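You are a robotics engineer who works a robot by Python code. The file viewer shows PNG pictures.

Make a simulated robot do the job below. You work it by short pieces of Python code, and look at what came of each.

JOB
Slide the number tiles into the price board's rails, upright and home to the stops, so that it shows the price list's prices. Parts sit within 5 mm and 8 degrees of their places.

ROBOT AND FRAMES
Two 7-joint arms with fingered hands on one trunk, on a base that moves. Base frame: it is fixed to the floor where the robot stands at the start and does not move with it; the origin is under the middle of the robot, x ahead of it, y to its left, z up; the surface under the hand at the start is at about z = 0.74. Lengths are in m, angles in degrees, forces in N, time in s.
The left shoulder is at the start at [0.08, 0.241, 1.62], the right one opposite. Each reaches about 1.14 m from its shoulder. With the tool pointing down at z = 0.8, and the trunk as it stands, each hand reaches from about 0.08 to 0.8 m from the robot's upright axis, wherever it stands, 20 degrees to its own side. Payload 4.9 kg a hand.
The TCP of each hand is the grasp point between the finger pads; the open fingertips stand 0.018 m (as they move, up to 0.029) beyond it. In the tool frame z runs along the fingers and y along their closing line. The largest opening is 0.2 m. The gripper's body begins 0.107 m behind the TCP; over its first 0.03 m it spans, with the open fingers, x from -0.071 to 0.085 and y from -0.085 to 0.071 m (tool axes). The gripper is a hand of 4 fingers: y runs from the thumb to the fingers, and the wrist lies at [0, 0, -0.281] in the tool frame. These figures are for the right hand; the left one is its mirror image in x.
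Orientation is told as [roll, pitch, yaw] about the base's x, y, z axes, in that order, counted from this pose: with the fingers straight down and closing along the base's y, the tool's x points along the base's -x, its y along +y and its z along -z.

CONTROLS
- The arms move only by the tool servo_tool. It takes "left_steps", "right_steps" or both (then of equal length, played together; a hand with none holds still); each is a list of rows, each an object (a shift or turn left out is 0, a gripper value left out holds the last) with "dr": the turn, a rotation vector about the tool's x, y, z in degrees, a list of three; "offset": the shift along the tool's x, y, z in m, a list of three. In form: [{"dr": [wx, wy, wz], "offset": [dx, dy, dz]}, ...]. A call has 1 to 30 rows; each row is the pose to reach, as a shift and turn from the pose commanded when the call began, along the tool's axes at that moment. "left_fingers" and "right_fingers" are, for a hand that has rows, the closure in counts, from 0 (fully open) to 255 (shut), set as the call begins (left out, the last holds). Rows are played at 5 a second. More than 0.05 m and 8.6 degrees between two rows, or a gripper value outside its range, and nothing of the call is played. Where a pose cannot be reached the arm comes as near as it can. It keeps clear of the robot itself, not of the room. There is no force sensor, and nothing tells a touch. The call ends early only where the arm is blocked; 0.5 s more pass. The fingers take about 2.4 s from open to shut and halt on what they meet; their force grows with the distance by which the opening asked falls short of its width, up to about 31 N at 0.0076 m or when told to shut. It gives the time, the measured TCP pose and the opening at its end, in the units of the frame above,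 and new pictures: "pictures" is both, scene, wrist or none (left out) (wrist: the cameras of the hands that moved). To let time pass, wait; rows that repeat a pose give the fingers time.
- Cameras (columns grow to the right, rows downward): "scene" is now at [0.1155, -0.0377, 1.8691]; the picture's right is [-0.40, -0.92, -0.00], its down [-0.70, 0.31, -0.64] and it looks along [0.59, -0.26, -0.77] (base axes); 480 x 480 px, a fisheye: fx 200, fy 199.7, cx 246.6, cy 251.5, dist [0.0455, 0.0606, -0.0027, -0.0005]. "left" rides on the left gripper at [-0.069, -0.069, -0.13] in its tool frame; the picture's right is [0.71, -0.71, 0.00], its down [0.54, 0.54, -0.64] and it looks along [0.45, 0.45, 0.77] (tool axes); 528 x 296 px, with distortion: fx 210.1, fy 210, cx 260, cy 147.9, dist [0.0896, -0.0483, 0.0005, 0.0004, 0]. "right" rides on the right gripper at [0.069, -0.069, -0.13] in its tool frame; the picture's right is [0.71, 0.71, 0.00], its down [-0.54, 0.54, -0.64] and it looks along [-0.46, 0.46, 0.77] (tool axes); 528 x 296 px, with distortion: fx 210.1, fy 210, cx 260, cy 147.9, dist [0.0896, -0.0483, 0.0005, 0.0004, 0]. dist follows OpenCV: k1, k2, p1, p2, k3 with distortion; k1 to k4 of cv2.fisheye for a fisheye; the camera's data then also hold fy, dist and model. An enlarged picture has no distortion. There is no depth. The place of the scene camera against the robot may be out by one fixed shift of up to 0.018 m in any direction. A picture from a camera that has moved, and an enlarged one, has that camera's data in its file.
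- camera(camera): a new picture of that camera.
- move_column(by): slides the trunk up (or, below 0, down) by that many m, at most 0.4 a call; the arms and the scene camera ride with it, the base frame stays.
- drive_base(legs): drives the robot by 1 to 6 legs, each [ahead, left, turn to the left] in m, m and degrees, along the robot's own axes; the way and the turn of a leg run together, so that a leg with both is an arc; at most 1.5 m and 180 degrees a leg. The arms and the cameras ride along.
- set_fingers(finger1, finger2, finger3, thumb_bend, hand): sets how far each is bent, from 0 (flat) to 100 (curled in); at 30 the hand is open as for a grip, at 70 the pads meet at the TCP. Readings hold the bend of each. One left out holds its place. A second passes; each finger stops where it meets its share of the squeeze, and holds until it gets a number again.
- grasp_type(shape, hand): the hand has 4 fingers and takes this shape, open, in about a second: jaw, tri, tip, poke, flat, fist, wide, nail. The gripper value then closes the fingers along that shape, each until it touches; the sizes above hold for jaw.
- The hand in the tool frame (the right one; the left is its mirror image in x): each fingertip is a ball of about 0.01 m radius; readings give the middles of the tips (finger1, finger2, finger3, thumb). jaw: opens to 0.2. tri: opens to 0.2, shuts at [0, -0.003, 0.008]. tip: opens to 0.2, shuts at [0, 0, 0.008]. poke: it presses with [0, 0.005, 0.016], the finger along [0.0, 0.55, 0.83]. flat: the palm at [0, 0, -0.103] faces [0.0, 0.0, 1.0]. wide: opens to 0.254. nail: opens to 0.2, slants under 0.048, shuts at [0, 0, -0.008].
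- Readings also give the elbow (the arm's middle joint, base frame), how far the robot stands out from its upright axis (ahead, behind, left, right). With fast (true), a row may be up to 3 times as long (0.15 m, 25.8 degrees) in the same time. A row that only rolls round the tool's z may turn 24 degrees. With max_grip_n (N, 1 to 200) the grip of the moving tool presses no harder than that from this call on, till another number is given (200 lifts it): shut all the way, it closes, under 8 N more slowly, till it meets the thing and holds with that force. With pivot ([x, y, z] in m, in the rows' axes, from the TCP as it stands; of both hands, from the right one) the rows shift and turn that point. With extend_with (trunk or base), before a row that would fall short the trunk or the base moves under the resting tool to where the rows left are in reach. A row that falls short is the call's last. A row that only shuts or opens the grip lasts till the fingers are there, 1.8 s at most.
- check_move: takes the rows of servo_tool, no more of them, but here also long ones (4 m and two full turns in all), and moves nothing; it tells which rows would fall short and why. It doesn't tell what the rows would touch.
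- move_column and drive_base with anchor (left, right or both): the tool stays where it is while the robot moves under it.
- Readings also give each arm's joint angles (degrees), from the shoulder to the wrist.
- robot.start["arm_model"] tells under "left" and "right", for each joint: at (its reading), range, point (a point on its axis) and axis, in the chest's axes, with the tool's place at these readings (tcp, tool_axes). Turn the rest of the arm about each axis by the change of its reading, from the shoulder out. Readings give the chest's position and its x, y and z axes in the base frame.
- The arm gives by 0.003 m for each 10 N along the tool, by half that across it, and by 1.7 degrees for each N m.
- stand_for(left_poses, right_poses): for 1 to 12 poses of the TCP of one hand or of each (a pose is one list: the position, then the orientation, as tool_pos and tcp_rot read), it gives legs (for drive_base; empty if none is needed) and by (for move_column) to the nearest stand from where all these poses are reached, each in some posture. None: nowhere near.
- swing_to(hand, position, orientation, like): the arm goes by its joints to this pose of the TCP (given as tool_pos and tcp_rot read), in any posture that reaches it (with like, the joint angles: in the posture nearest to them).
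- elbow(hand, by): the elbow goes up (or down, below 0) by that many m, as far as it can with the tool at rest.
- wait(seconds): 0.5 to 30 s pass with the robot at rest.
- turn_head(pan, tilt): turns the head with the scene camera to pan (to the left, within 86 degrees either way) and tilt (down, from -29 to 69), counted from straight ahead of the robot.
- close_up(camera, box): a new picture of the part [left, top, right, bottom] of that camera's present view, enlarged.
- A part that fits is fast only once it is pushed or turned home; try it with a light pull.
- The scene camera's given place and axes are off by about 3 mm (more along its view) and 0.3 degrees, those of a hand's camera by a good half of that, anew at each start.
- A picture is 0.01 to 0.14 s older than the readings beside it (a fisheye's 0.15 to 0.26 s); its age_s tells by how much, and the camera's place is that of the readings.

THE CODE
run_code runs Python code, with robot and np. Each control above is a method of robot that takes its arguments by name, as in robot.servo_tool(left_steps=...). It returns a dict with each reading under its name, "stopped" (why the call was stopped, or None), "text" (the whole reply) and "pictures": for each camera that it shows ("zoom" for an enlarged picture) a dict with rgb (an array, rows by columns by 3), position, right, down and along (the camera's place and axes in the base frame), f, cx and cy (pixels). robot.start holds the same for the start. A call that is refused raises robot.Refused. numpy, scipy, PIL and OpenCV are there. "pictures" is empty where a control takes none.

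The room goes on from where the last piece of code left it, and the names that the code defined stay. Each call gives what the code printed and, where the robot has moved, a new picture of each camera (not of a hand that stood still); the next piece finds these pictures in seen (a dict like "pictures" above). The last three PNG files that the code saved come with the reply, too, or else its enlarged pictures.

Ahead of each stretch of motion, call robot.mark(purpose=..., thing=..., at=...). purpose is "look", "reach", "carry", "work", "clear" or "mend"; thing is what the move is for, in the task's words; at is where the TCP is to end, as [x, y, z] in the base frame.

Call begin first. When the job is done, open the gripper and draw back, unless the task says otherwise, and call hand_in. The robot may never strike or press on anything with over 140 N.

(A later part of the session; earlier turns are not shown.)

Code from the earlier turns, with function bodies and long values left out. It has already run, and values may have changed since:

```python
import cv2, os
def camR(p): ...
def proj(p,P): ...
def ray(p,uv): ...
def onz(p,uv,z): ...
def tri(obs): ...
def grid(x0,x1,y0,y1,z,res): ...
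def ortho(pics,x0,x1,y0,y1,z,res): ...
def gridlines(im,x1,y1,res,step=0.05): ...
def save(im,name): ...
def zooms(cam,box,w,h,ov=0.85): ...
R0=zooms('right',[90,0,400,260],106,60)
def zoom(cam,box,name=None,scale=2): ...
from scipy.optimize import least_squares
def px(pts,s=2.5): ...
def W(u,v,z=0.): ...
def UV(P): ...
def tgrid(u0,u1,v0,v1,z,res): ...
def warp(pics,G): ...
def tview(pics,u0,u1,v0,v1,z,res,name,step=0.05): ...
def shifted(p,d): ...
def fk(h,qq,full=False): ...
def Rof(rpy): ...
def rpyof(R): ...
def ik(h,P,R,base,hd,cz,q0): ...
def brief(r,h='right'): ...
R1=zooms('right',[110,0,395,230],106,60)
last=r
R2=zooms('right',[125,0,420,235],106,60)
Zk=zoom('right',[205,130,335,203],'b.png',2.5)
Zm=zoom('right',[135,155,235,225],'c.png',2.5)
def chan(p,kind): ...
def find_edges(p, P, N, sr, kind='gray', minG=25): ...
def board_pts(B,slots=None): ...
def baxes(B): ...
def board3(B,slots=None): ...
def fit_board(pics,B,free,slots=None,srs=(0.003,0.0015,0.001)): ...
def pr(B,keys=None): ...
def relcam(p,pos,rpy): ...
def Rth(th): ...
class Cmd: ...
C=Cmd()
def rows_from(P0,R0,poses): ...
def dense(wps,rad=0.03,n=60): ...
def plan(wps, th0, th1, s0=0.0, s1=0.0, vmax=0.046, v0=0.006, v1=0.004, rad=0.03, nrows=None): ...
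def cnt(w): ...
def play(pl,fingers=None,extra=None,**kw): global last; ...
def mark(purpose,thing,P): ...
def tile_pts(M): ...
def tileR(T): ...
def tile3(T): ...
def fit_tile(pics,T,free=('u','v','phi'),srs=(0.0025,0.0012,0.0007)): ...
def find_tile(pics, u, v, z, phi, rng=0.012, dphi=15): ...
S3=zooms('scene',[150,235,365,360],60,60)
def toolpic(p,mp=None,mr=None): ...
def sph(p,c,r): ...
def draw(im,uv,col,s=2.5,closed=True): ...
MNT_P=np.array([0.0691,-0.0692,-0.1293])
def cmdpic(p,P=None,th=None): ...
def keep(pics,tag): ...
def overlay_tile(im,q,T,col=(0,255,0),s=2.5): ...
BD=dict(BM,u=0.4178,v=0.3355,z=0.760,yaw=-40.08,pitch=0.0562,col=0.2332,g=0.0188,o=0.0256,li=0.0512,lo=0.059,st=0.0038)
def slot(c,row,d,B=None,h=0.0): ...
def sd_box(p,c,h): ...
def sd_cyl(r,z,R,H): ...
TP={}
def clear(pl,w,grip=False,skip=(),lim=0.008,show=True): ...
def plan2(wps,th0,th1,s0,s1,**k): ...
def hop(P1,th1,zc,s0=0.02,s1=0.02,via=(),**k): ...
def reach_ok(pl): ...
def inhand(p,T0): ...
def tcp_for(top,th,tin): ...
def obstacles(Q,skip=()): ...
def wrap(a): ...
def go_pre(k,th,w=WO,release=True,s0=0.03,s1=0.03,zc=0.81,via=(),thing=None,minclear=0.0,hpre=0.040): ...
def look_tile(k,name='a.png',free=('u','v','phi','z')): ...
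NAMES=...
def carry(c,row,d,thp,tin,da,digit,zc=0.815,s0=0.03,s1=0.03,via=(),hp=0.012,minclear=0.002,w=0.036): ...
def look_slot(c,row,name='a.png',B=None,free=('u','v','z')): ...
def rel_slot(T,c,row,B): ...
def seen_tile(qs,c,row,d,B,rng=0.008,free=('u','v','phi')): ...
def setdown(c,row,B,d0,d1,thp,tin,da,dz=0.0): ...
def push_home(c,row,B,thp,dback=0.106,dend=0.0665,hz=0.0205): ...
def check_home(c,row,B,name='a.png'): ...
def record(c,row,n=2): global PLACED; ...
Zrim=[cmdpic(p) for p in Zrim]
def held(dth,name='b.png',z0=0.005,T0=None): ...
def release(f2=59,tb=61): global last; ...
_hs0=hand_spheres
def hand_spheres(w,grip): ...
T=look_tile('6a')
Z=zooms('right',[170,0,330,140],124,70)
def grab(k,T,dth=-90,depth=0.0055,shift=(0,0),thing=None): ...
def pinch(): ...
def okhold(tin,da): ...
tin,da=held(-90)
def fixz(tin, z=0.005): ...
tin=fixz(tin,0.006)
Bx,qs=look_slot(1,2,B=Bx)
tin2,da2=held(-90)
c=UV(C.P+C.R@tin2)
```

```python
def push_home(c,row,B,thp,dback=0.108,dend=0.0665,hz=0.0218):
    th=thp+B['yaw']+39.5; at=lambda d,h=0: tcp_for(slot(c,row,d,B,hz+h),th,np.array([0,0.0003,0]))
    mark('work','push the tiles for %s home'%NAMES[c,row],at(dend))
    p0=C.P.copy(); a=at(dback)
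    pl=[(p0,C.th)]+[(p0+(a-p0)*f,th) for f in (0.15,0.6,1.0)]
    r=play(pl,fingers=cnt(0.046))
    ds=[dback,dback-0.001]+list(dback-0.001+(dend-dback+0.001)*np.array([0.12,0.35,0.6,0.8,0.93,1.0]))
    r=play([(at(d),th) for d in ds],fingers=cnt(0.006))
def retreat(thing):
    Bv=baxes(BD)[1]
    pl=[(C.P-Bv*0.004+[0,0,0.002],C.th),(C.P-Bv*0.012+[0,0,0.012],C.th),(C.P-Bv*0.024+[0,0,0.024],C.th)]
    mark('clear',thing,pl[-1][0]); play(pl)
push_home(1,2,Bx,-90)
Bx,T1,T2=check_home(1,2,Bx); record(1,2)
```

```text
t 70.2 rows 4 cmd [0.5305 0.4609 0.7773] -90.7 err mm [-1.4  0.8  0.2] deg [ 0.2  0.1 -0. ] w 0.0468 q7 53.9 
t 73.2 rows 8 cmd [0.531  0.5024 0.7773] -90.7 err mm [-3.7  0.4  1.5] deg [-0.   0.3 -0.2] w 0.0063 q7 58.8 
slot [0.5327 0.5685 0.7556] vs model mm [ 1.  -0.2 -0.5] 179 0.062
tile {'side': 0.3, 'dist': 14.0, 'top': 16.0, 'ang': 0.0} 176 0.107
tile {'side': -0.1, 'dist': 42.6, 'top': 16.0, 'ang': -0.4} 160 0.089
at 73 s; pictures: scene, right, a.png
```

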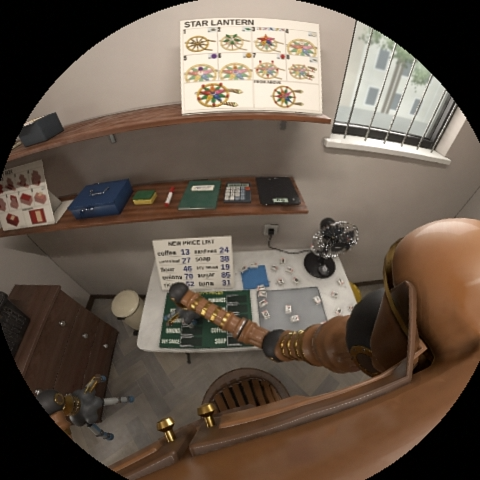

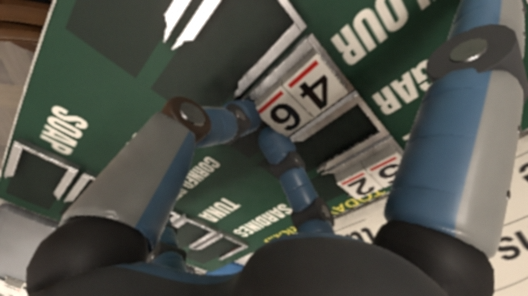

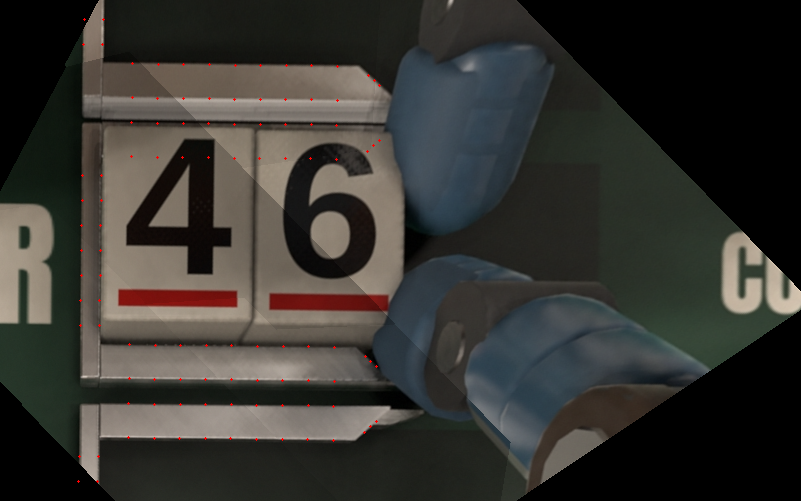

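```python
def fit_corners(obs,T,free=('u','v','z','phi','rx','ry')):
    # obs: list of (pic, corner (a,b,z) in tile frame, pixel)
    T=dict(T); scl=np.array([1 if k in('phi','rx','ry') else 1e-3 for k in free]); x0=np.array([T.get(k,0) for k in free])
    def f(x):
        Tx=dict(T); Tx.update(zip(free,x0+x*scl)); R=tileR(Tx); c=W(Tx['u'],Tx['v'],Tx['z'])
        return np.concatenate([proj(p,c+R@np.array(a))-uv for p,a,uv in obs])
    s=least_squares(f,np.zeros(len(free))); T.update(zip(free,x0+s.x*scl)); return T,np.abs(s.fun).max()
TLc,TRc,BRc,BLc=(0.018,0.014,0),(0.018,-0.014,0),(-0.018,-0.014,0),(-0.018,0.014,0)
ob=[(Zk,c,px(p)) for c,p in [(TLc,(114,481)),(TRc,(238,418)),(BRc,(354,537)),(BLc,(233,597)),((0.022,0.014,-0.014),(137,417)),((0.022,-0.014,-0.014),(236,362))]]
T1a,e=fit_corners(ob,dict(u=0.703,v=0.145,z=0.757,phi=-88)); print('1a',pr(T1a),e)
T1a,n,e=fit_tile(R2+R1+R0,T1a,('u','v','z','phi','rx','ry'),srs=(0.003,0.002,0.001)); print('1a',pr(T1a),n,e)
ob=[(Zm,c,px(p)) for c,p in [(BLc,(447,538)),(BRc,(348,538)),(TLc,(562,630)),((-0.022,0.014,-0.014),(470,472)),((-0.022,-0.014,-0.014),(374,472)),((0.022,0.014,-0.014),(606,580))]]
T1b,e=fit_corners(ob,dict(u=0.865,v=0.17,z=0.757,phi=88)); print('1b',pr(T1b),e)
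T1b,n,e=fit_tile(R2+R1+R0,T1b,('u','v','z','phi','rx','ry'),srs=(0.003,0.002,0.001)); print('1b',pr(T1b),n,e)
Sx=[shifted(p,-W(0.015,0.007)) for p in S3]
_=tview(Sx,0.56,0.92,-0.1,0.32,0.75,0.0004,'a.png',0.02)
_=tview(R1,0.56,0.92,-0.1,0.32,0.745,0.0004,'b.png',0.02)
_=tview(Zrim,0.48,0.72,0.06,0.26,0.746,0.00025,'c.png',0.02)
```

```text
1a {'u': 0.7156, 'v': 0.166, 'z': 0.7348, 'phi': -81.3586, 'rx': 1.4835, 'ry': 8.2092} 4.069575559503733
1a {'u': 0.6999, 'v': 0.1444, 'z': 0.7579, 'phi': -84.0836, 'rx': 3.8707, 'ry': 2.0788} 392 0.17898040825227457
1b {'u': 0.8779, 'v': 0.1818, 'z': 0.7468, 'phi': 87.4946, 'rx': 14.9006, 'ry': 1.6128} 1.5696898569283348
1b {'u': 0.8751, 'v': 0.1793, 'z': 0.7489, 'phi': 86.5738, 'rx': 12.4763, 'ry': 2.173} 69 0.3315735608663125
at 73 s; pictures: a.png, b.png, c.png
```

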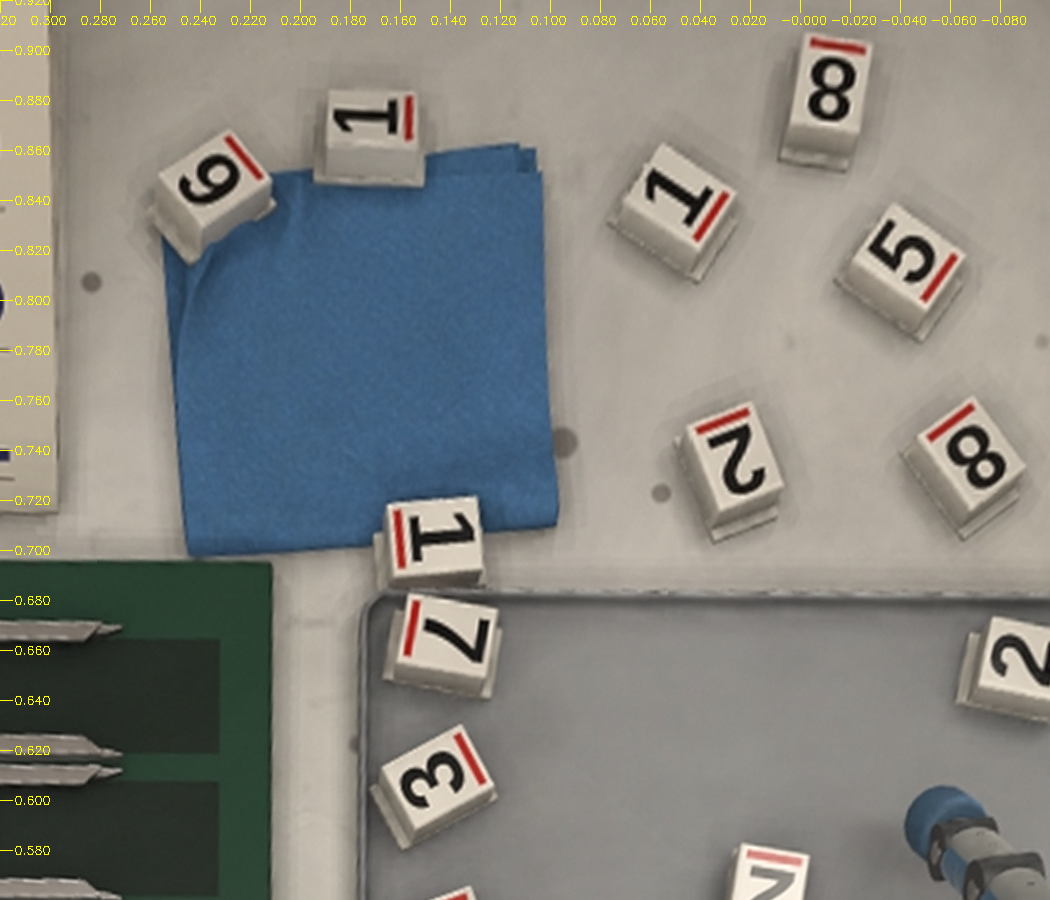

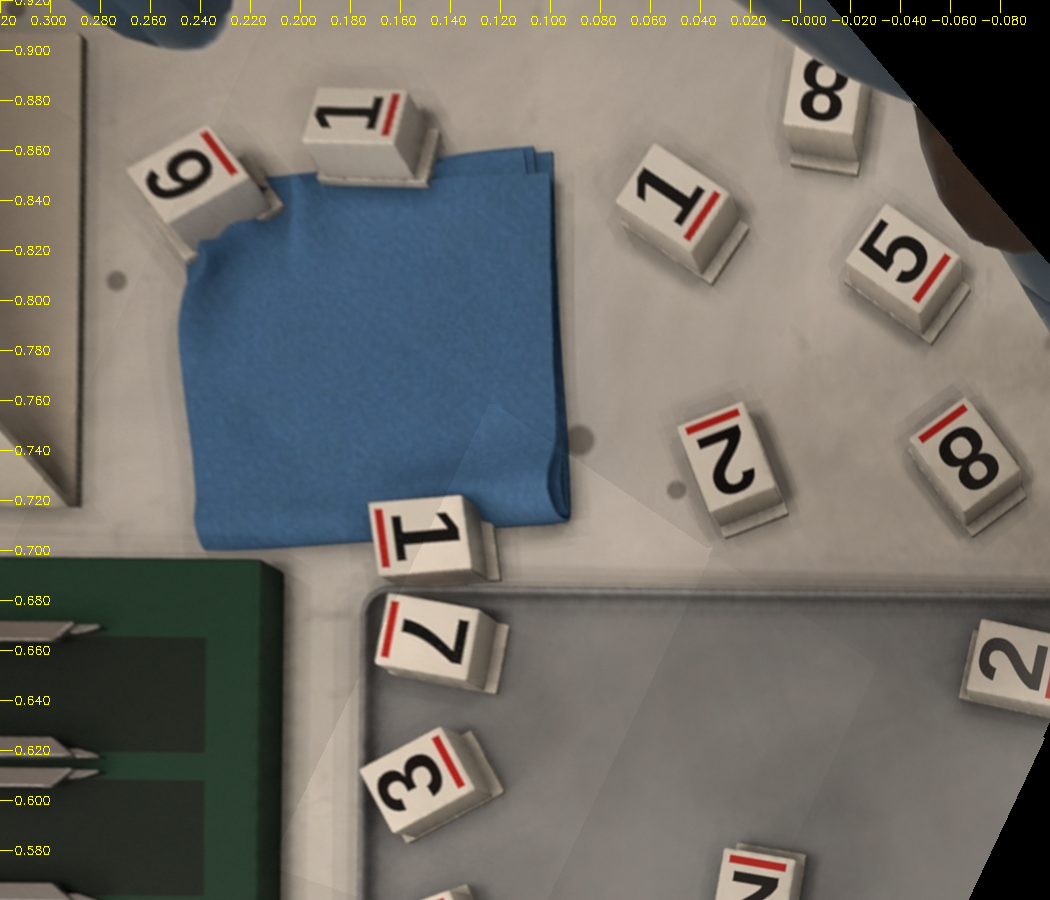

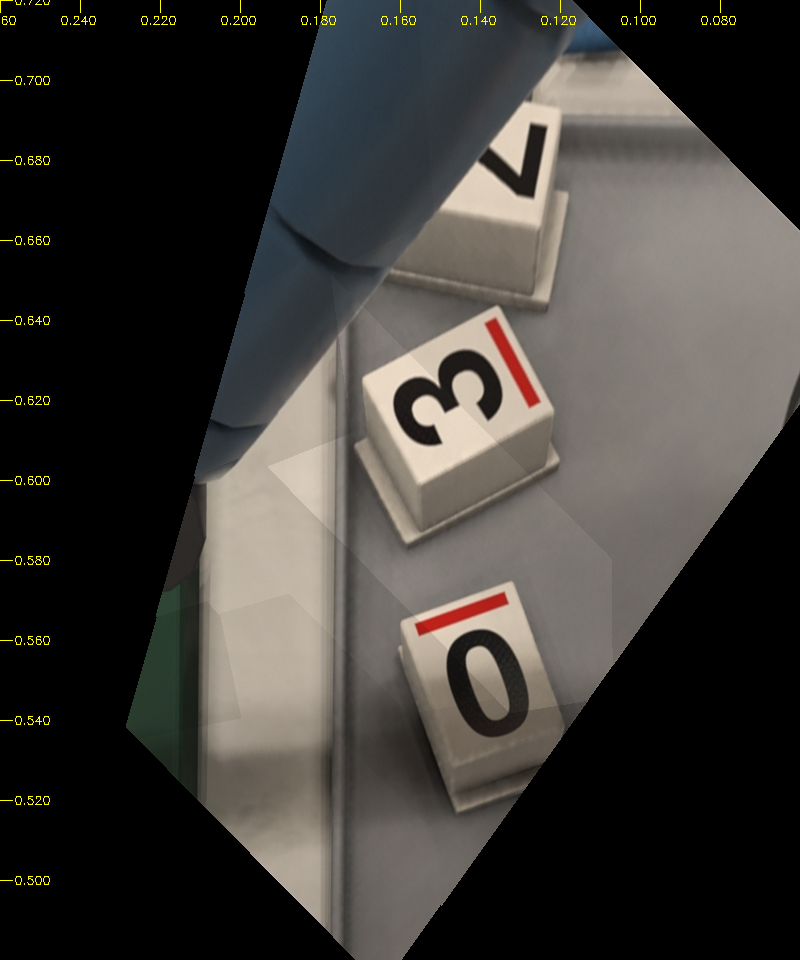

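```python
_obs1=obstacles
def obstacles(Q,skip=()):
    o=_obs1(Q,skip); u,v,z=Q[:,0],Q[:,1],Q[:,2]
    o['wall']=1.035-u
    r=np.hypot(u-0.836,v+0.246); top=0.741+0.017+0.014*np.clip(1-(r/0.107)**2,0,1)
    o['fanbase']=np.hypot(np.maximum(r-0.107,0),np.maximum(z-top,0))
    rr=np.hypot(v+0.25,z-1.008); o['cage']=np.minimum(sd_cyl(rr,u-0.85,0.13,0.05),sd_cyl(rr,u-0.86,0.08,0.10))
    return o
TP['1a']=dict(T1a); TP['1a']['u']+=0.0015
TP['1b']=dict(u=0.867,v=0.171,z=0.760,phi=87.5,rx=14,ry=0)
TP['6b']=dict(u=0.843,v=0.236,z=0.759,phi=125)
retreat('flour tiles')
go_pre('1b',-2.5,w=0.046,release=False,s0=0.05,s1=0.22,via=[(0.62,0.17,0.81)])
T=look_tile('1b',free=('u','v','phi','z','rx','ry'))
Z=zoom('right',[180,50,380,190],'b.png',2.5)
```

```text
t 74.2 rows 3 cmd [0.5307 0.4784 0.8013] -90.7 err mm [-2.6  1.6  0.8] deg [ 0.1  0.  -0. ] w 0.0063 q7 56.3 
rows 21 clear 0.0096
t 78.8 rows 21 cmd [0.867 0.171 0.8  ] -2.5 err mm [-1.1  0.6  0.1] deg [ 0.1 -0.1  0.1] w 0.0474 q7 -76.8 
[0.0, 61.0, 0.0, 60.0] [[0.1442, 0.0, -0.0116], [0.0006, 0.0331, 0.0081], [-0.1441, -0.0005, -0.012], [0.0001, -0.0329, 0.0081]]
1b fixed z {'u': 0.8617, 'v': 0.1685, 'z': 0.76, 'phi': 87.9568, 'rx': 14.0, 'ry': 0.0} 52 0.118 | free {'u': 0.8625, 'v': 0.1689, 'z': 0.758, 'phi': 87.3559, 'rx': 13.6043, 'ry': 1.7209} 52 0.039
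at 79 s; pictures: scene, right, a.png, b.png
```

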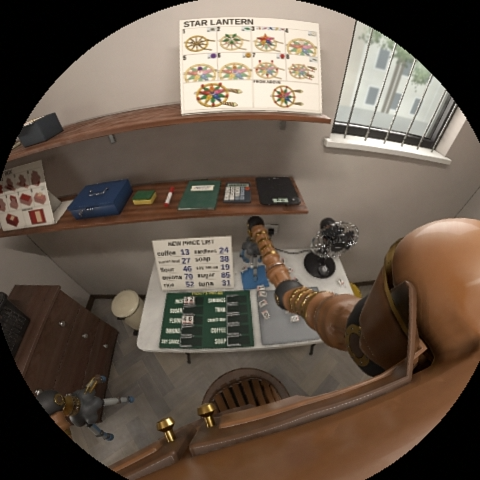

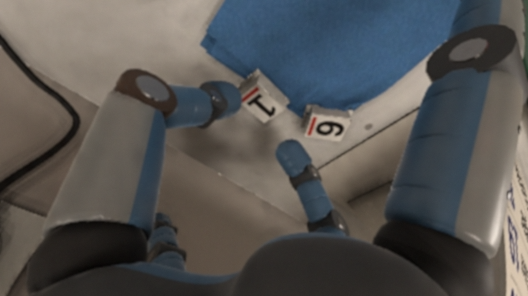

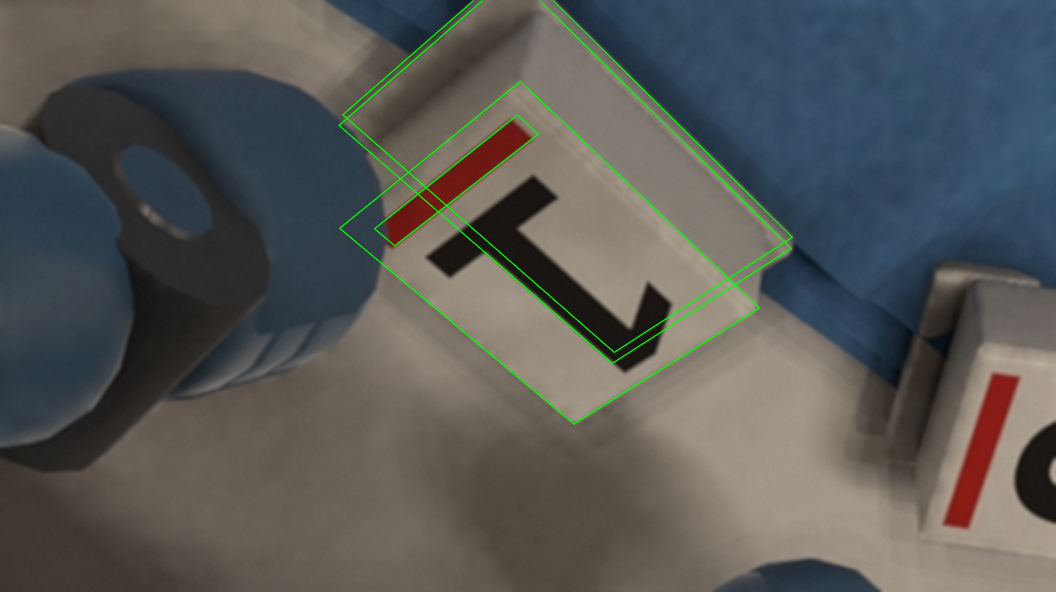

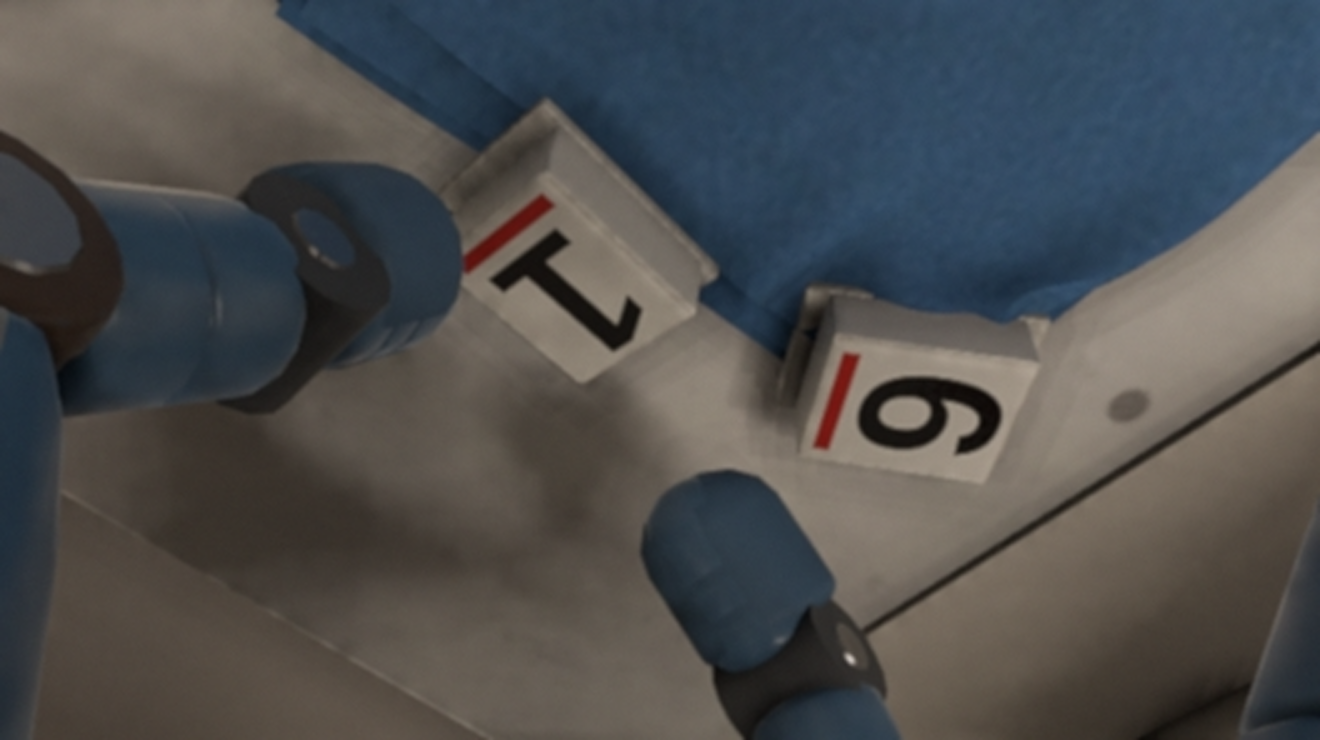

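```python
q=cmdpic(Z); T6=find_tile([q],0.843,0.236,0.758,125,rng=0.012,dphi=12); T6,n,e=fit_tile([q],T6,('u','v','phi','rx','ry')); print('6b',pr(T6),n,e); TP['6b']=T6
def descend(k,T,dth=-90,depth=0.0055,shift=(0,0),thing=None):
    th=C.th+wrap(T['phi']+dth-C.th); g=W(T['u']+shift[0],T['v']+shift[1],T['z'])-Rth(th)@[0,0.0003,depth]
    pl=plan([C.P,g+[0,0,0.02],g],C.th,th,s1=0.02,rad=0.01)
    m,bad=clear(pl,last['right_gripper_width'],False,skip=(k,),lim=0.003)
    mark('reach',thing or 'number tile '+k[0],g)
    play(pl); TP.pop(k)
def grip_carry(c,row,d,thp,digit,tin=np.array([0,0.0005,0.005]),zc=0.815,s0=0.03,s1=0.03,via=(),hp=0.012,minclear=0.002,hold=3):
    th=thp+BD['yaw']+39.5; P=tcp_for(slot(c,row,d,h=0.016+hp),th,tin)
    pl=hop(P,th,zc,s0=s0,s1=s1,via=via,rad=0.04)
    m,bad=clear(pl[1:],0.036,True); print('rows',len(pl)+hold,'clear',m)
    pl=[(C.P.copy(),C.th)]*hold+pl
    if m<minclear or not reach_ok(pl): raise RuntimeError('not clear')
    mark('carry','number tile %s for %s'%(digit,NAMES[c,row]),tcp_for(slot(c,row,0.074,h=0.016),th,tin))
    r=play(pl,fingers=cnt(0.026),max_grip_n=10); print(r['right_bend'],r['right_fingertips'])
T.update(u=0.8622,v=0.1688,z=0.7588)
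descend('1b',T,depth=0.005,shift=(0.0005,-0.0005))
Z=zoom('right',[180,60,380,200],'a.png',2.5)
```

```text
6b {'u': 0.8381, 'v': 0.2333, 'z': 0.758, 'phi': 127.1061, 'rx': 1.4069, 'ry': -7.4529} 58 0.04559964395721519
t 79.9 rows 4 cmd [0.8627 0.168  0.7638] -2.6 err mm [-2.7 -0.  -0.1] deg [ 0.1 -0.1  0.2] w 0.0474 q7 -77.1
at 80 s; pictures: scene, right, a.png
```

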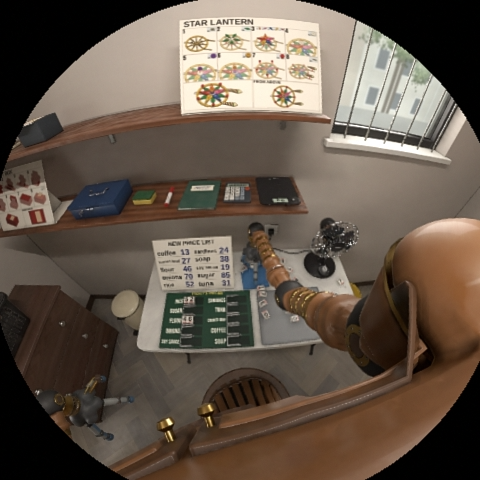

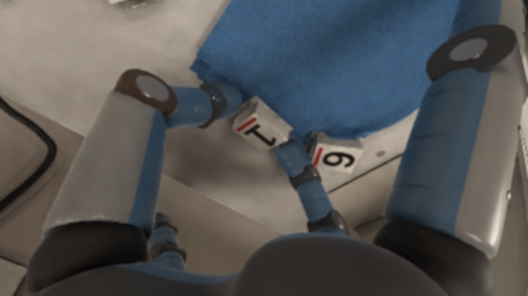

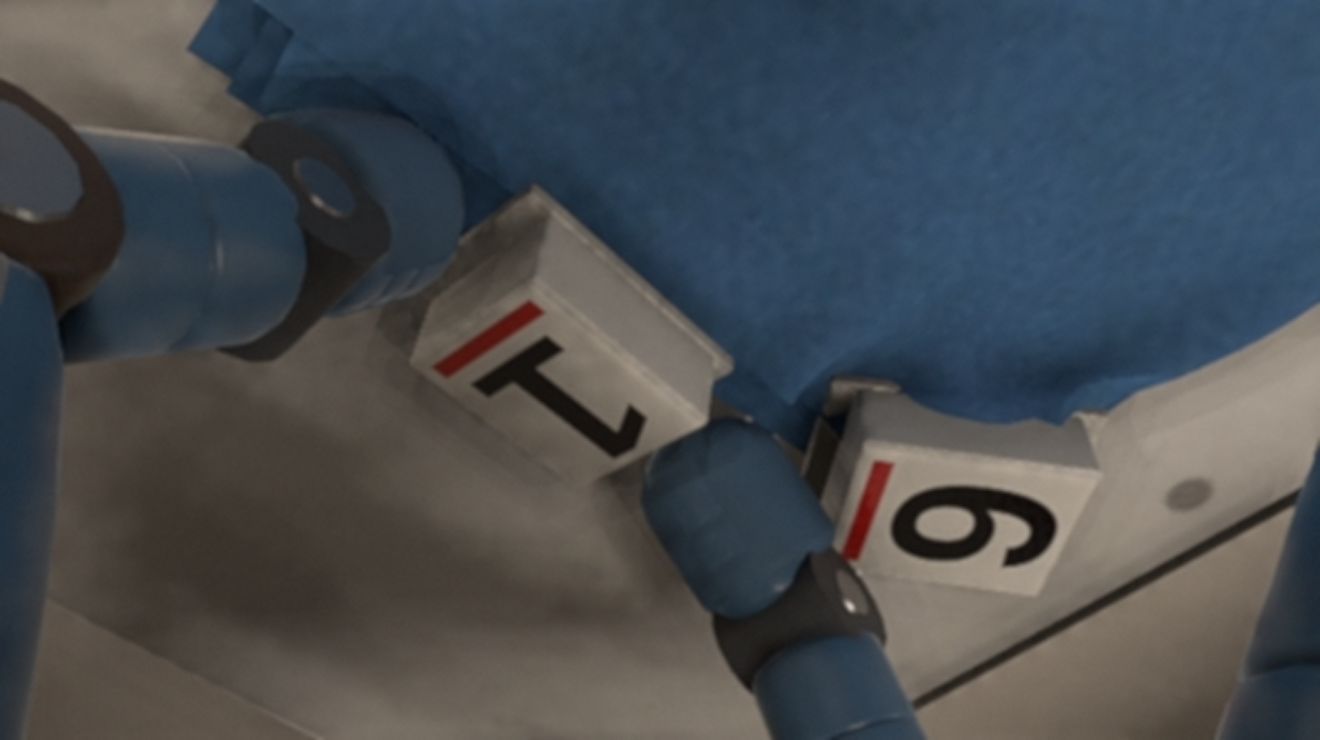

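```python
def held(dth,name='b.png',z0=0.005,rx=0):
    tips=np.array(last['right_fingertips']); t0=np.array([0,(tips[1,1]+tips[3,1])/2,z0])
    Z=zoom('right',[195,90,325,163]); q=cmdpic(Z); c=UV(C.P+C.R@t0)
    best=None; ex=('rx',) if rx else ()
    for Ti in (find_tile([q],c[0],c[1],c[2],C.th-dth,rng=0.005,dphi=6),dict(u=c[0],v=c[1],z=c[2],phi=C.th-dth)):
      for r0 in ((0,) if not rx else (0,rx/2,rx)):
        T1,n,e=fit_tile([q],dict(Ti,rx=r0),('u','v','phi')+ex); T2,n2,e2=fit_tile([q],T1,('u','v','phi','z')+ex,srs=(0.0012,0.0007))
        if best is None or n2/(e2+0.1)>best[0]: best=(n2/(e2+0.1),T2,n2,e2)
    _,T2,n2,e2=best; T3,n3,e3=fit_tile([q],T2,('u','v','phi','z','rx','ry'),srs=(0.0012,0.0007))
    t=C.R.T@(W(T2['u'],T2['v'],T2['z'])-C.P); da=wrap(T2['phi']+dth-C.th)
    print('in hand',t.round(4),'tips mid',round(t0[1],4),'turn',round(da,2),n2,round(e2,3),'tilt',round(T3['rx'],1),round(T3['ry'],1))
    im=cv2.resize(Z['rgb'],None,fx=1.5,fy=1.5,interpolation=cv2.INTER_CUBIC); overlay_tile(im,q,T2,s=1.5)
    if name: save(im,name)
    return t,da
grip_carry(1,0,0.084,-90,'1',s0=0.24,s1=0.03,via=[(0.62,0.17,0.815)],hp=0.015)
Bx,qs=look_slot(1,0); tin,da=held(-90,rx=14)
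```

```text
rows 24 clear 0.0155
t 89.1 rows 24 cmd [0.4178 0.486  0.7921] -90.7 err mm [-2.   1.8  1.6] deg [ 0.1  0.1 -0. ] w 0.0348 q7 64.7 
[19.0, 64.0, 25.0, 63.0] [[0.1234, -0.0009, 0.0037], [0.0004, 0.0252, 0.0073], [-0.1179, 0.0, 0.0065], [-0.0004, -0.0247, 0.0069]]
slot [0.4201 0.5694 0.7555] vs model mm [ 0.9 -0.6 -0.6] 209 0.091
in hand [-0.0038  0.0013  0.0075] tips mid 0.0003 turn 2.55 57 0.068 tilt 15.3 -1.0
at 89 s; pictures: scene, right, a.png, b.png
```

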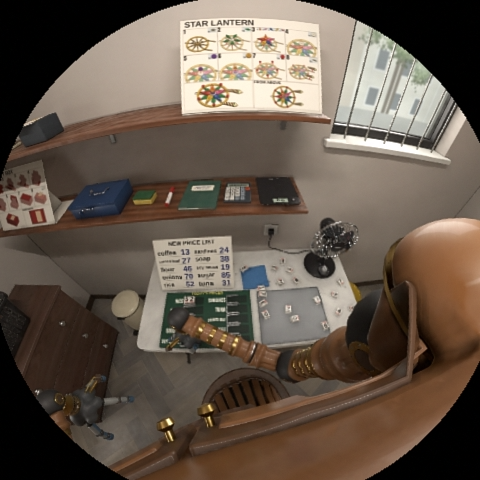

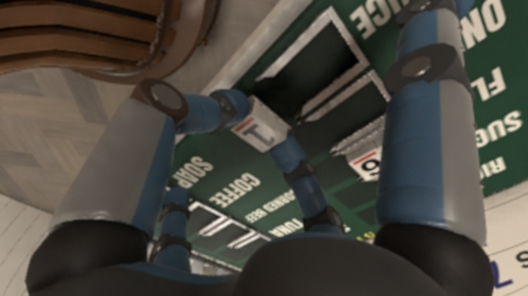

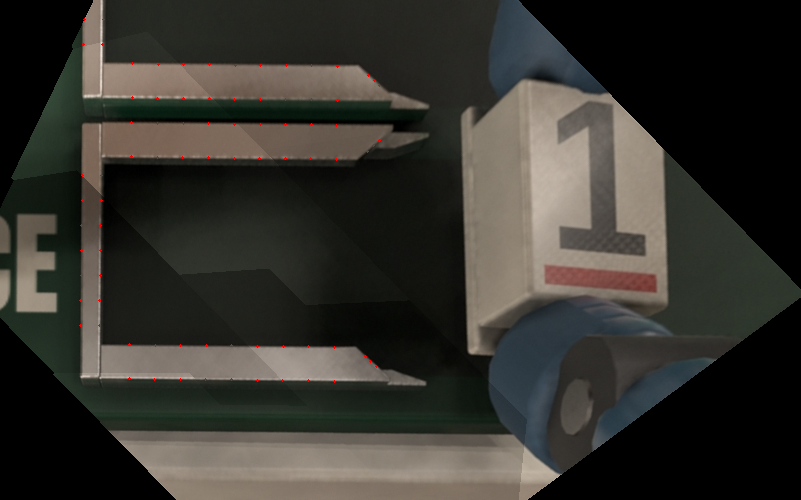

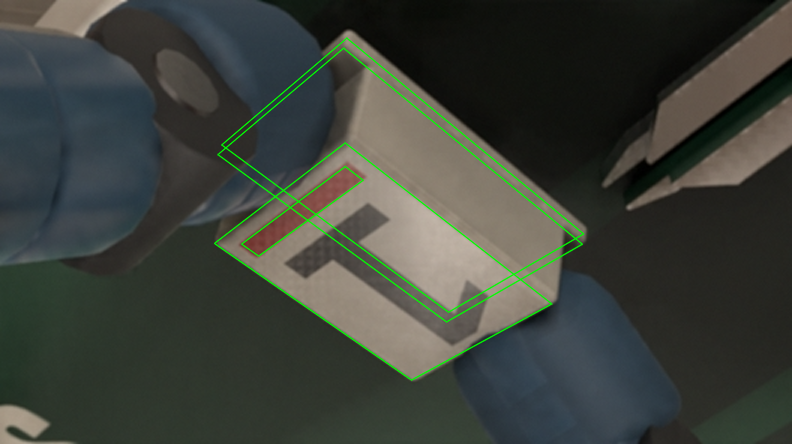

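```python
th=-90+Bx['yaw']+39.5-2.3
P=tcp_for(slot(1,0,0.0805,Bx,0.0248),th,np.array([0,0.0007,0]))
play([(P+[0,0,0.006]+(C.P-P)*[0.4,0.4,0],th),(P+[0,0,0.0015],th),(P,th)])
r=play([(P,th)],fingers=cnt(0.047))
Bx,qs=look_slot(1,0,B=Bx); T1=seen_tile(qs,1,0,0.079,Bx)
```

```text
t 90.1 rows 3 cmd [0.4185 0.4889 0.7803] -93.0 err mm [-2.3  0.2 -0.5] deg [-0.1  0.1  0.2] w 0.0348 q7 67.0 
t 91.6 rows 1 cmd [0.4185 0.4889 0.7803] -93.0 err mm [-1.9  0.2 -0.1] deg [-0.1  0.1  0.2] w 0.0478 q7 67.0 
slot [0.4203 0.5694 0.7558] vs model mm [ 1.  -0.5 -0.3] 194 0.108
tile {'side': -1.7, 'dist': 78.1, 'top': 16.0, 'ang': -1.9} 98 0.086
at 92 s; pictures: scene, right, a.png
```

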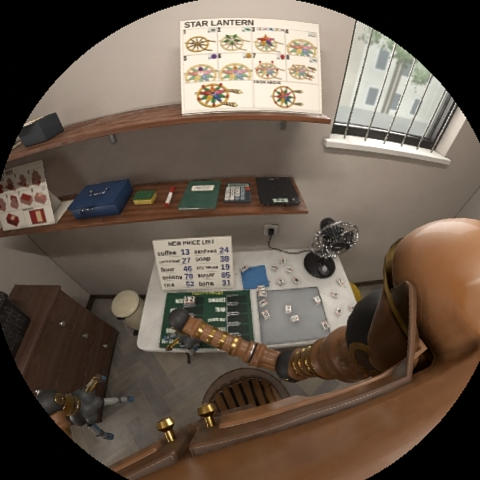

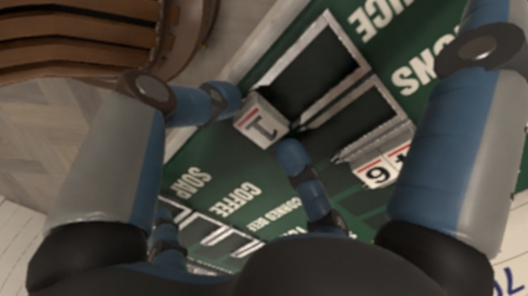

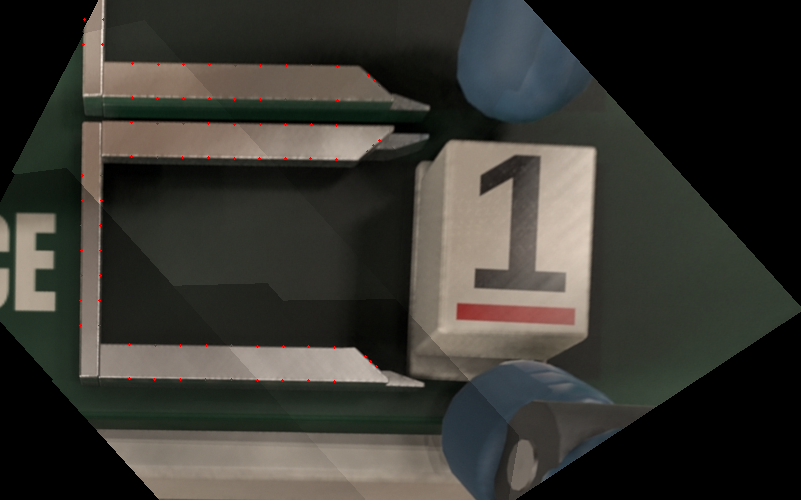

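```python
record(1,0,1)
go_pre('9a',-83.5,w=0.047,release=False,s0=0.02)
T=look_tile('9a')
```

```text
rows 20 clear 0.0242
t 96.8 rows 20 cmd [ 0.4445 -0.1646  0.798 ] -83.5 err mm [-0.8  0.1  1.1] deg [ 0.1  0.1 -0.1] w 0.0476 q7 -32.1 
[0.0, 61.0, 0.0, 60.0] [[0.145, 0.0002, -0.0116], [0.0002, 0.0328, 0.0077], [-0.1459, 0.0013, -0.0133], [-0.0003, -0.0332, 0.0085]]
9a fixed z {'u': 0.4454, 'v': -0.1608, 'z': 0.758, 'phi': -173.1213} 59 0.175 | free {'u': 0.4454, 'v': -0.1608, 'z': 0.758, 'phi': -173.1172} 59 0.134
at 97 s; pictures: scene, right, a.png
```

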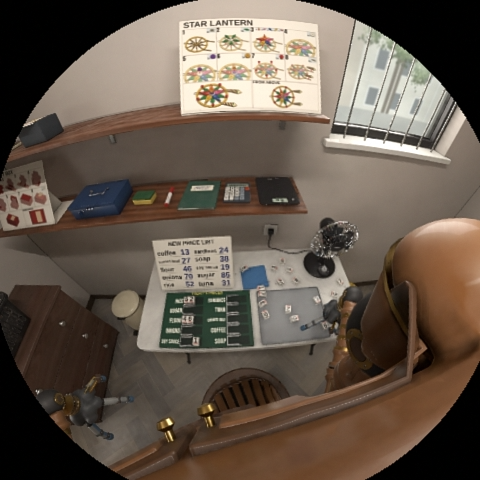

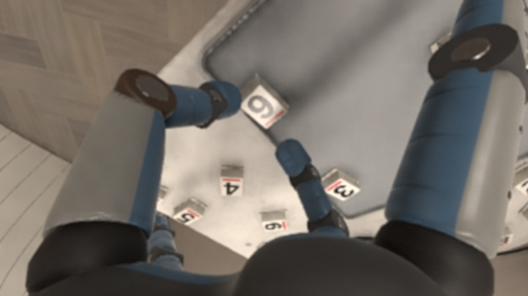

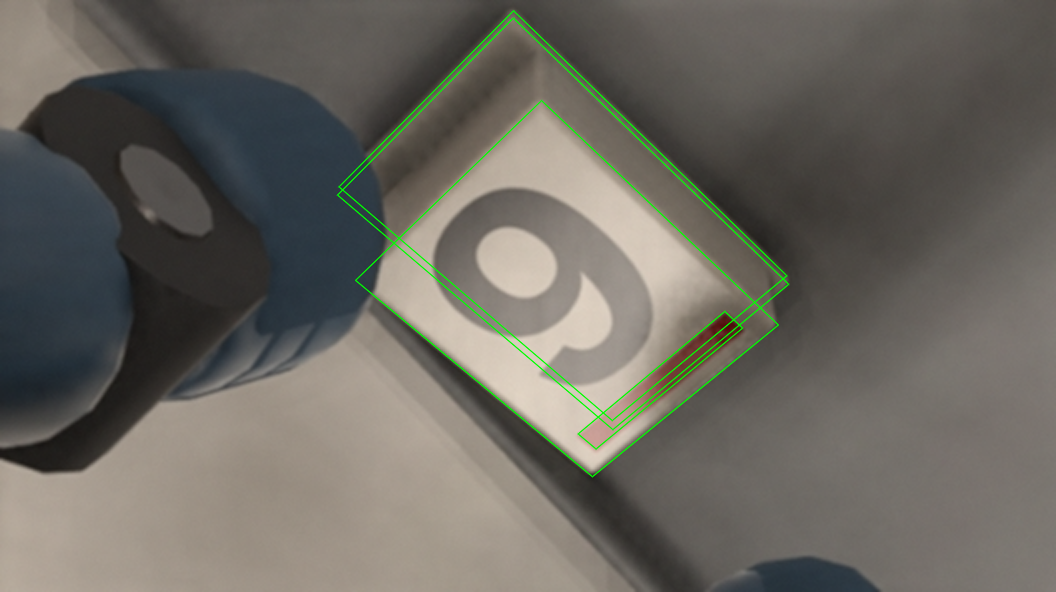

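```python
def survey(keys):
    p0=cmdpic(robot.camera(camera='right')['pictures']['right'])
    for k in keys:
        T=TP[k]; uv=proj(p0,W(T['u'],T['v'],T['z']))
        if not(30<uv[0]<500 and 20<uv[1]<270): print(k,'not in view'); continue
        q=cmdpic(zoom('right',[max(0,uv[0]-45),max(0,uv[1]-25),max(0,uv[0]-45)+90,max(0,uv[1]-25)+50]))
        T0=find_tile([q],T['u'],T['v'],T['z'],T['phi'],rng=0.012,dphi=12); T1,n,e=fit_tile([q],T0); print(k,pr(T1),n,round(e,3))
        if n>=45 and e<0.25: TP[k].update(T1)
survey(['4b','9b','5c','3b'])
descend('9a',T,dth=90,depth=0.005)
grip_carry(1,0,0.114,90,'9',s0=0.03,s1=0.03)
Bx,qs=look_slot(1,0); T1=seen_tile(qs,1,0,0.078,Bx); tin,da=held(90)
```

```text
4b {'u': 0.5094, 'v': -0.2619, 'z': 0.7562, 'phi': -44.3689} 52 0.109
9b {'u': 0.6145, 'v': -0.2664, 'z': 0.7562, 'phi': 153.0373} 24 0.09
5c {'u': 0.5172, 'v': -0.3556, 'z': 0.7562, 'phi': -91.0103} 60 0.175
3b {'u': 0.5976, 'v': -0.1551, 'z': 0.758, 'phi': 16.6731} 60 0.106
t 98.0 rows 4 cmd [ 0.4452 -0.1608  0.763 ] -83.1 err mm [-0.6 -0.   0.8] deg [0.1 0.1 0. ] w 0.0476 q7 -31.9 
rows 29 clear 0.0136
t 105.6 rows 29 cmd [0.4185 0.456  0.7891] 89.3 err mm [-1.7  0.8  2.2] deg [ 0.3  0.1 -0.2] w 0.0383 q7 -118.2 
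[19.0, 65.0, 26.0, 62.0] [[0.1226, -0.0001, 0.0041], [-0.0003, 0.0234, 0.0057], [-0.1153, 0.0006, 0.007], [-0.0001, -0.0261, 0.007]]
slot [0.4206 0.5685 0.7538] vs model mm [ 1.4 -1.5 -2.3] 206 0.086
tile {'side': -1.6, 'dist': 78.0, 'top': 16.0, 'ang': -2.1} 186 0.142
in hand [-0.0005 -0.0011  0.0033] tips mid -0.0014 turn -0.16 59 0.069 tilt -0.2 -0.2
at 106 s; pictures: scene, right, a.png, b.png
```

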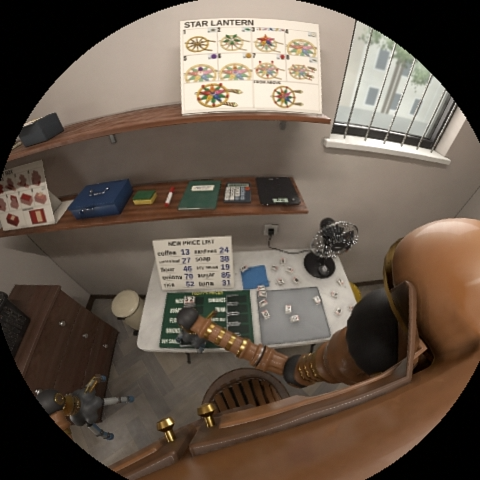

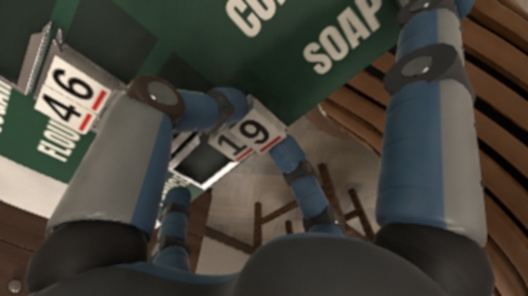

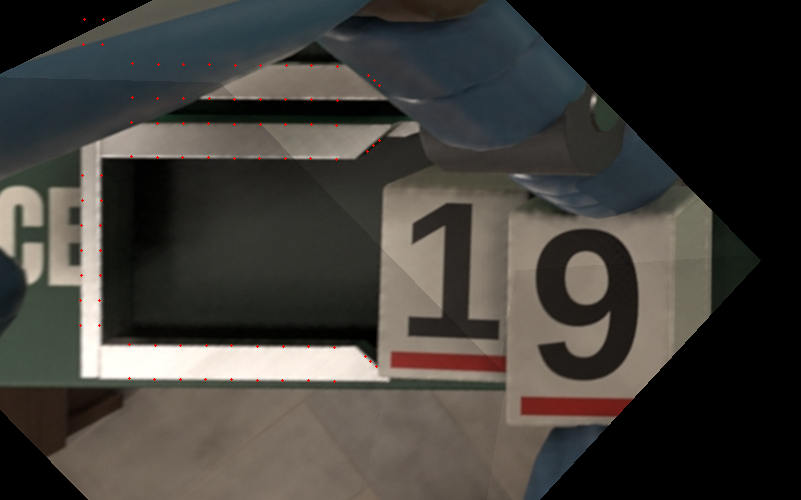

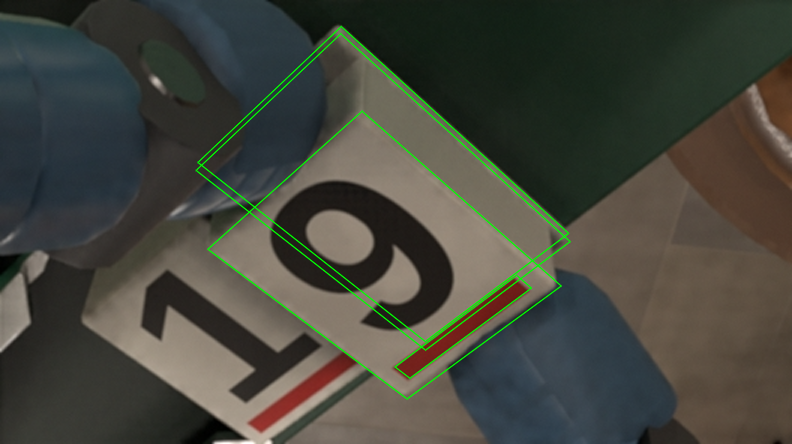

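```python
def slide2(c,row,B,d0,thp,tin,da,d1=0.075):
    th=thp+B['yaw']+39.5-da; at=lambda d,h: tcp_for(slot(c,row,d,B,0.016+h),th,tin)
    dT=-(Rth(th)@tin)@baxes(B)[1]      # TCP lies this much nearer the stop than the tile's middle
    H=lambda d: float(np.clip((d-dT-0.100)*0.75,0,0.0065))
    a=at(d0,max(H(d0),0.005)); pl=[(a+(C.P-a)*[0.3,0.3,0.15],th)]
    ds=[d0-0.0025]; 
    while ds[-1]>d1+0.012: ds.append(ds[-1]-(0.005 if ds[-1]>0.101 else 0.008))
    ds+=[d1+0.35*(ds[-1]-d1),d1]
    pl+=[(at(d,H(d)),th) for d in ds]
    return play(pl)
def check2(c,row,B,dth):
    Bx,qs=look_slot(c,row,B=B); T1=seen_tile(qs,c,row,0.047,Bx); t,a=held(dth)
    cc=UV(C.P+C.R@t); h=rel_slot(dict(u=cc[0],v=cc[1],z=cc[2],phi=C.th-dth+a),c,row,Bx); print('held',h)
    s1=rel_slot(T1,c,row,Bx)
    if abs(h['side'])>2.2 or abs(h['dist']-75.5)>3 or abs(h['ang'])>3 or abs(s1['dist']-47)>3.5: raise RuntimeError('look first')
    return Bx
Bx['z']+=0.0007
slide2(1,0,Bx,0.110,90,np.array([-0.0007,-0.001,0.0037]),0)
Bx=check2(1,0,Bx,90)
```

```text
t 107.6 rows 8 cmd [0.4188 0.4928 0.7742] 89.3 err mm [-1.9  1.   0.8] deg [-0.1 -0.1  0. ] w 0.0383 q7 -116.6 
slot [0.421  0.5675 0.755 ] vs model mm [ 1.8 -2.5 -1.1] 122 0.051
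tile {'side': -0.5, 'dist': 45.5, 'top': 16.0, 'ang': 0.1} 136 0.116
in hand [-0.0003 -0.0011  0.003 ] tips mid -0.0014 turn 0.25 60 0.054 tilt 0.4 -0.1
held {'side': -0.2, 'dist': 74.4, 'top': 16.3, 'ang': 0.2}
at 108 s; pictures: scene, right, a.png, b.png
```

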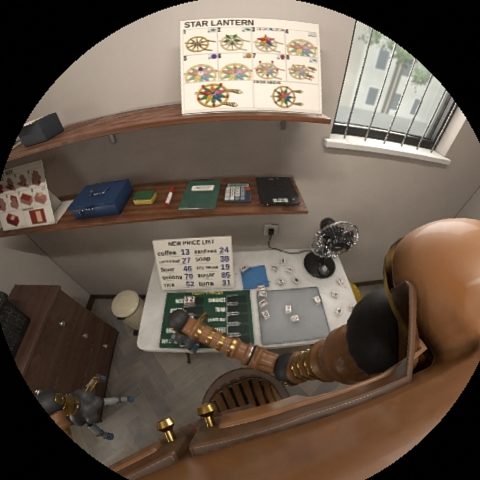

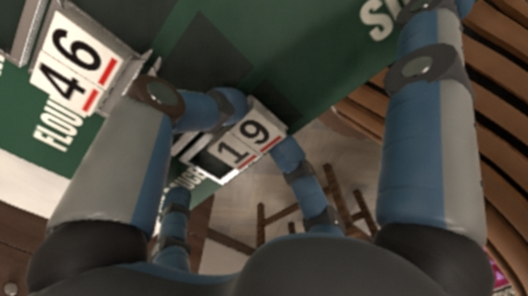

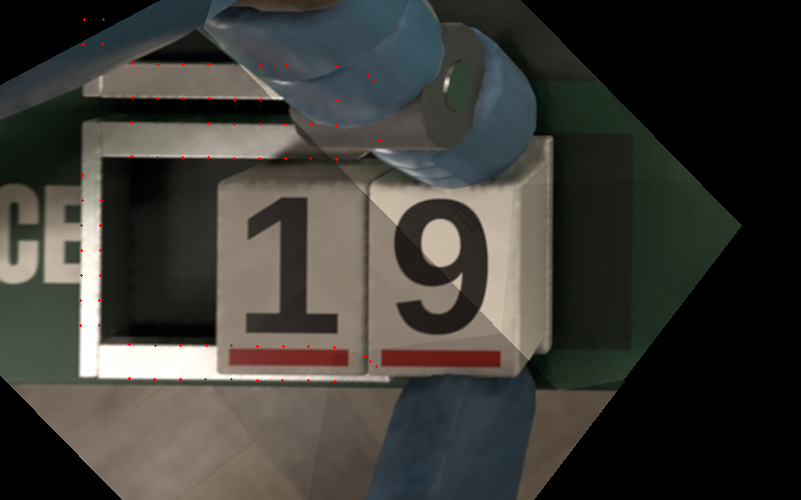

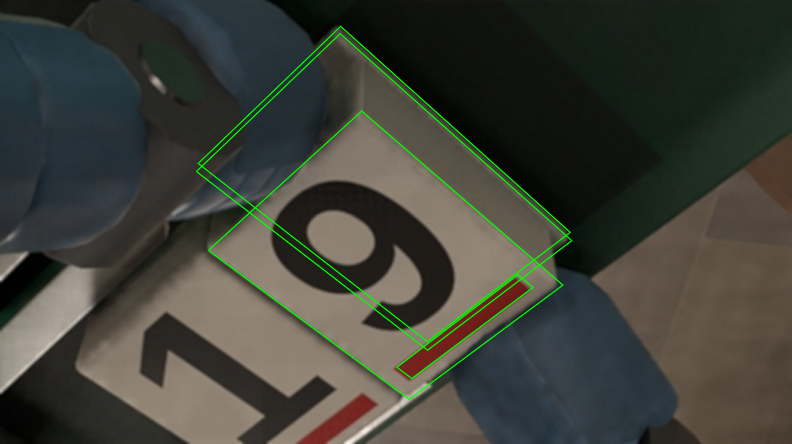

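```python
push_home(1,0,Bx,90,dend=0.0657)
Bx,T1,T2=check_home(1,0,Bx); record(1,0)
```

```text
t 109.5 rows 4 cmd [0.4201 0.4595 0.7768] 89.3 err mm [-1.8  0.9 -0.1] deg [ 0.  -0.1  0. ] w 0.0463 q7 -118.4 
t 113.2 rows 8 cmd [0.4206 0.5018 0.7768] 89.3 err mm [-1.4  0.1  0.5] deg [-0.1 -0.   0.1] w 0.0062 q7 -116.4 
slot [0.4204 0.5653 0.7545] vs model mm [ 1.2 -4.7 -1.6] 30 0.059
tile {'side': -0.6, 'dist': 11.1, 'top': 16.0, 'ang': 0.5} 106 0.13
tile {'side': -0.4, 'dist': 40.0, 'top': 16.0, 'ang': 0.4} 92 0.135
at 113 s; pictures: scene, right, a.png
```

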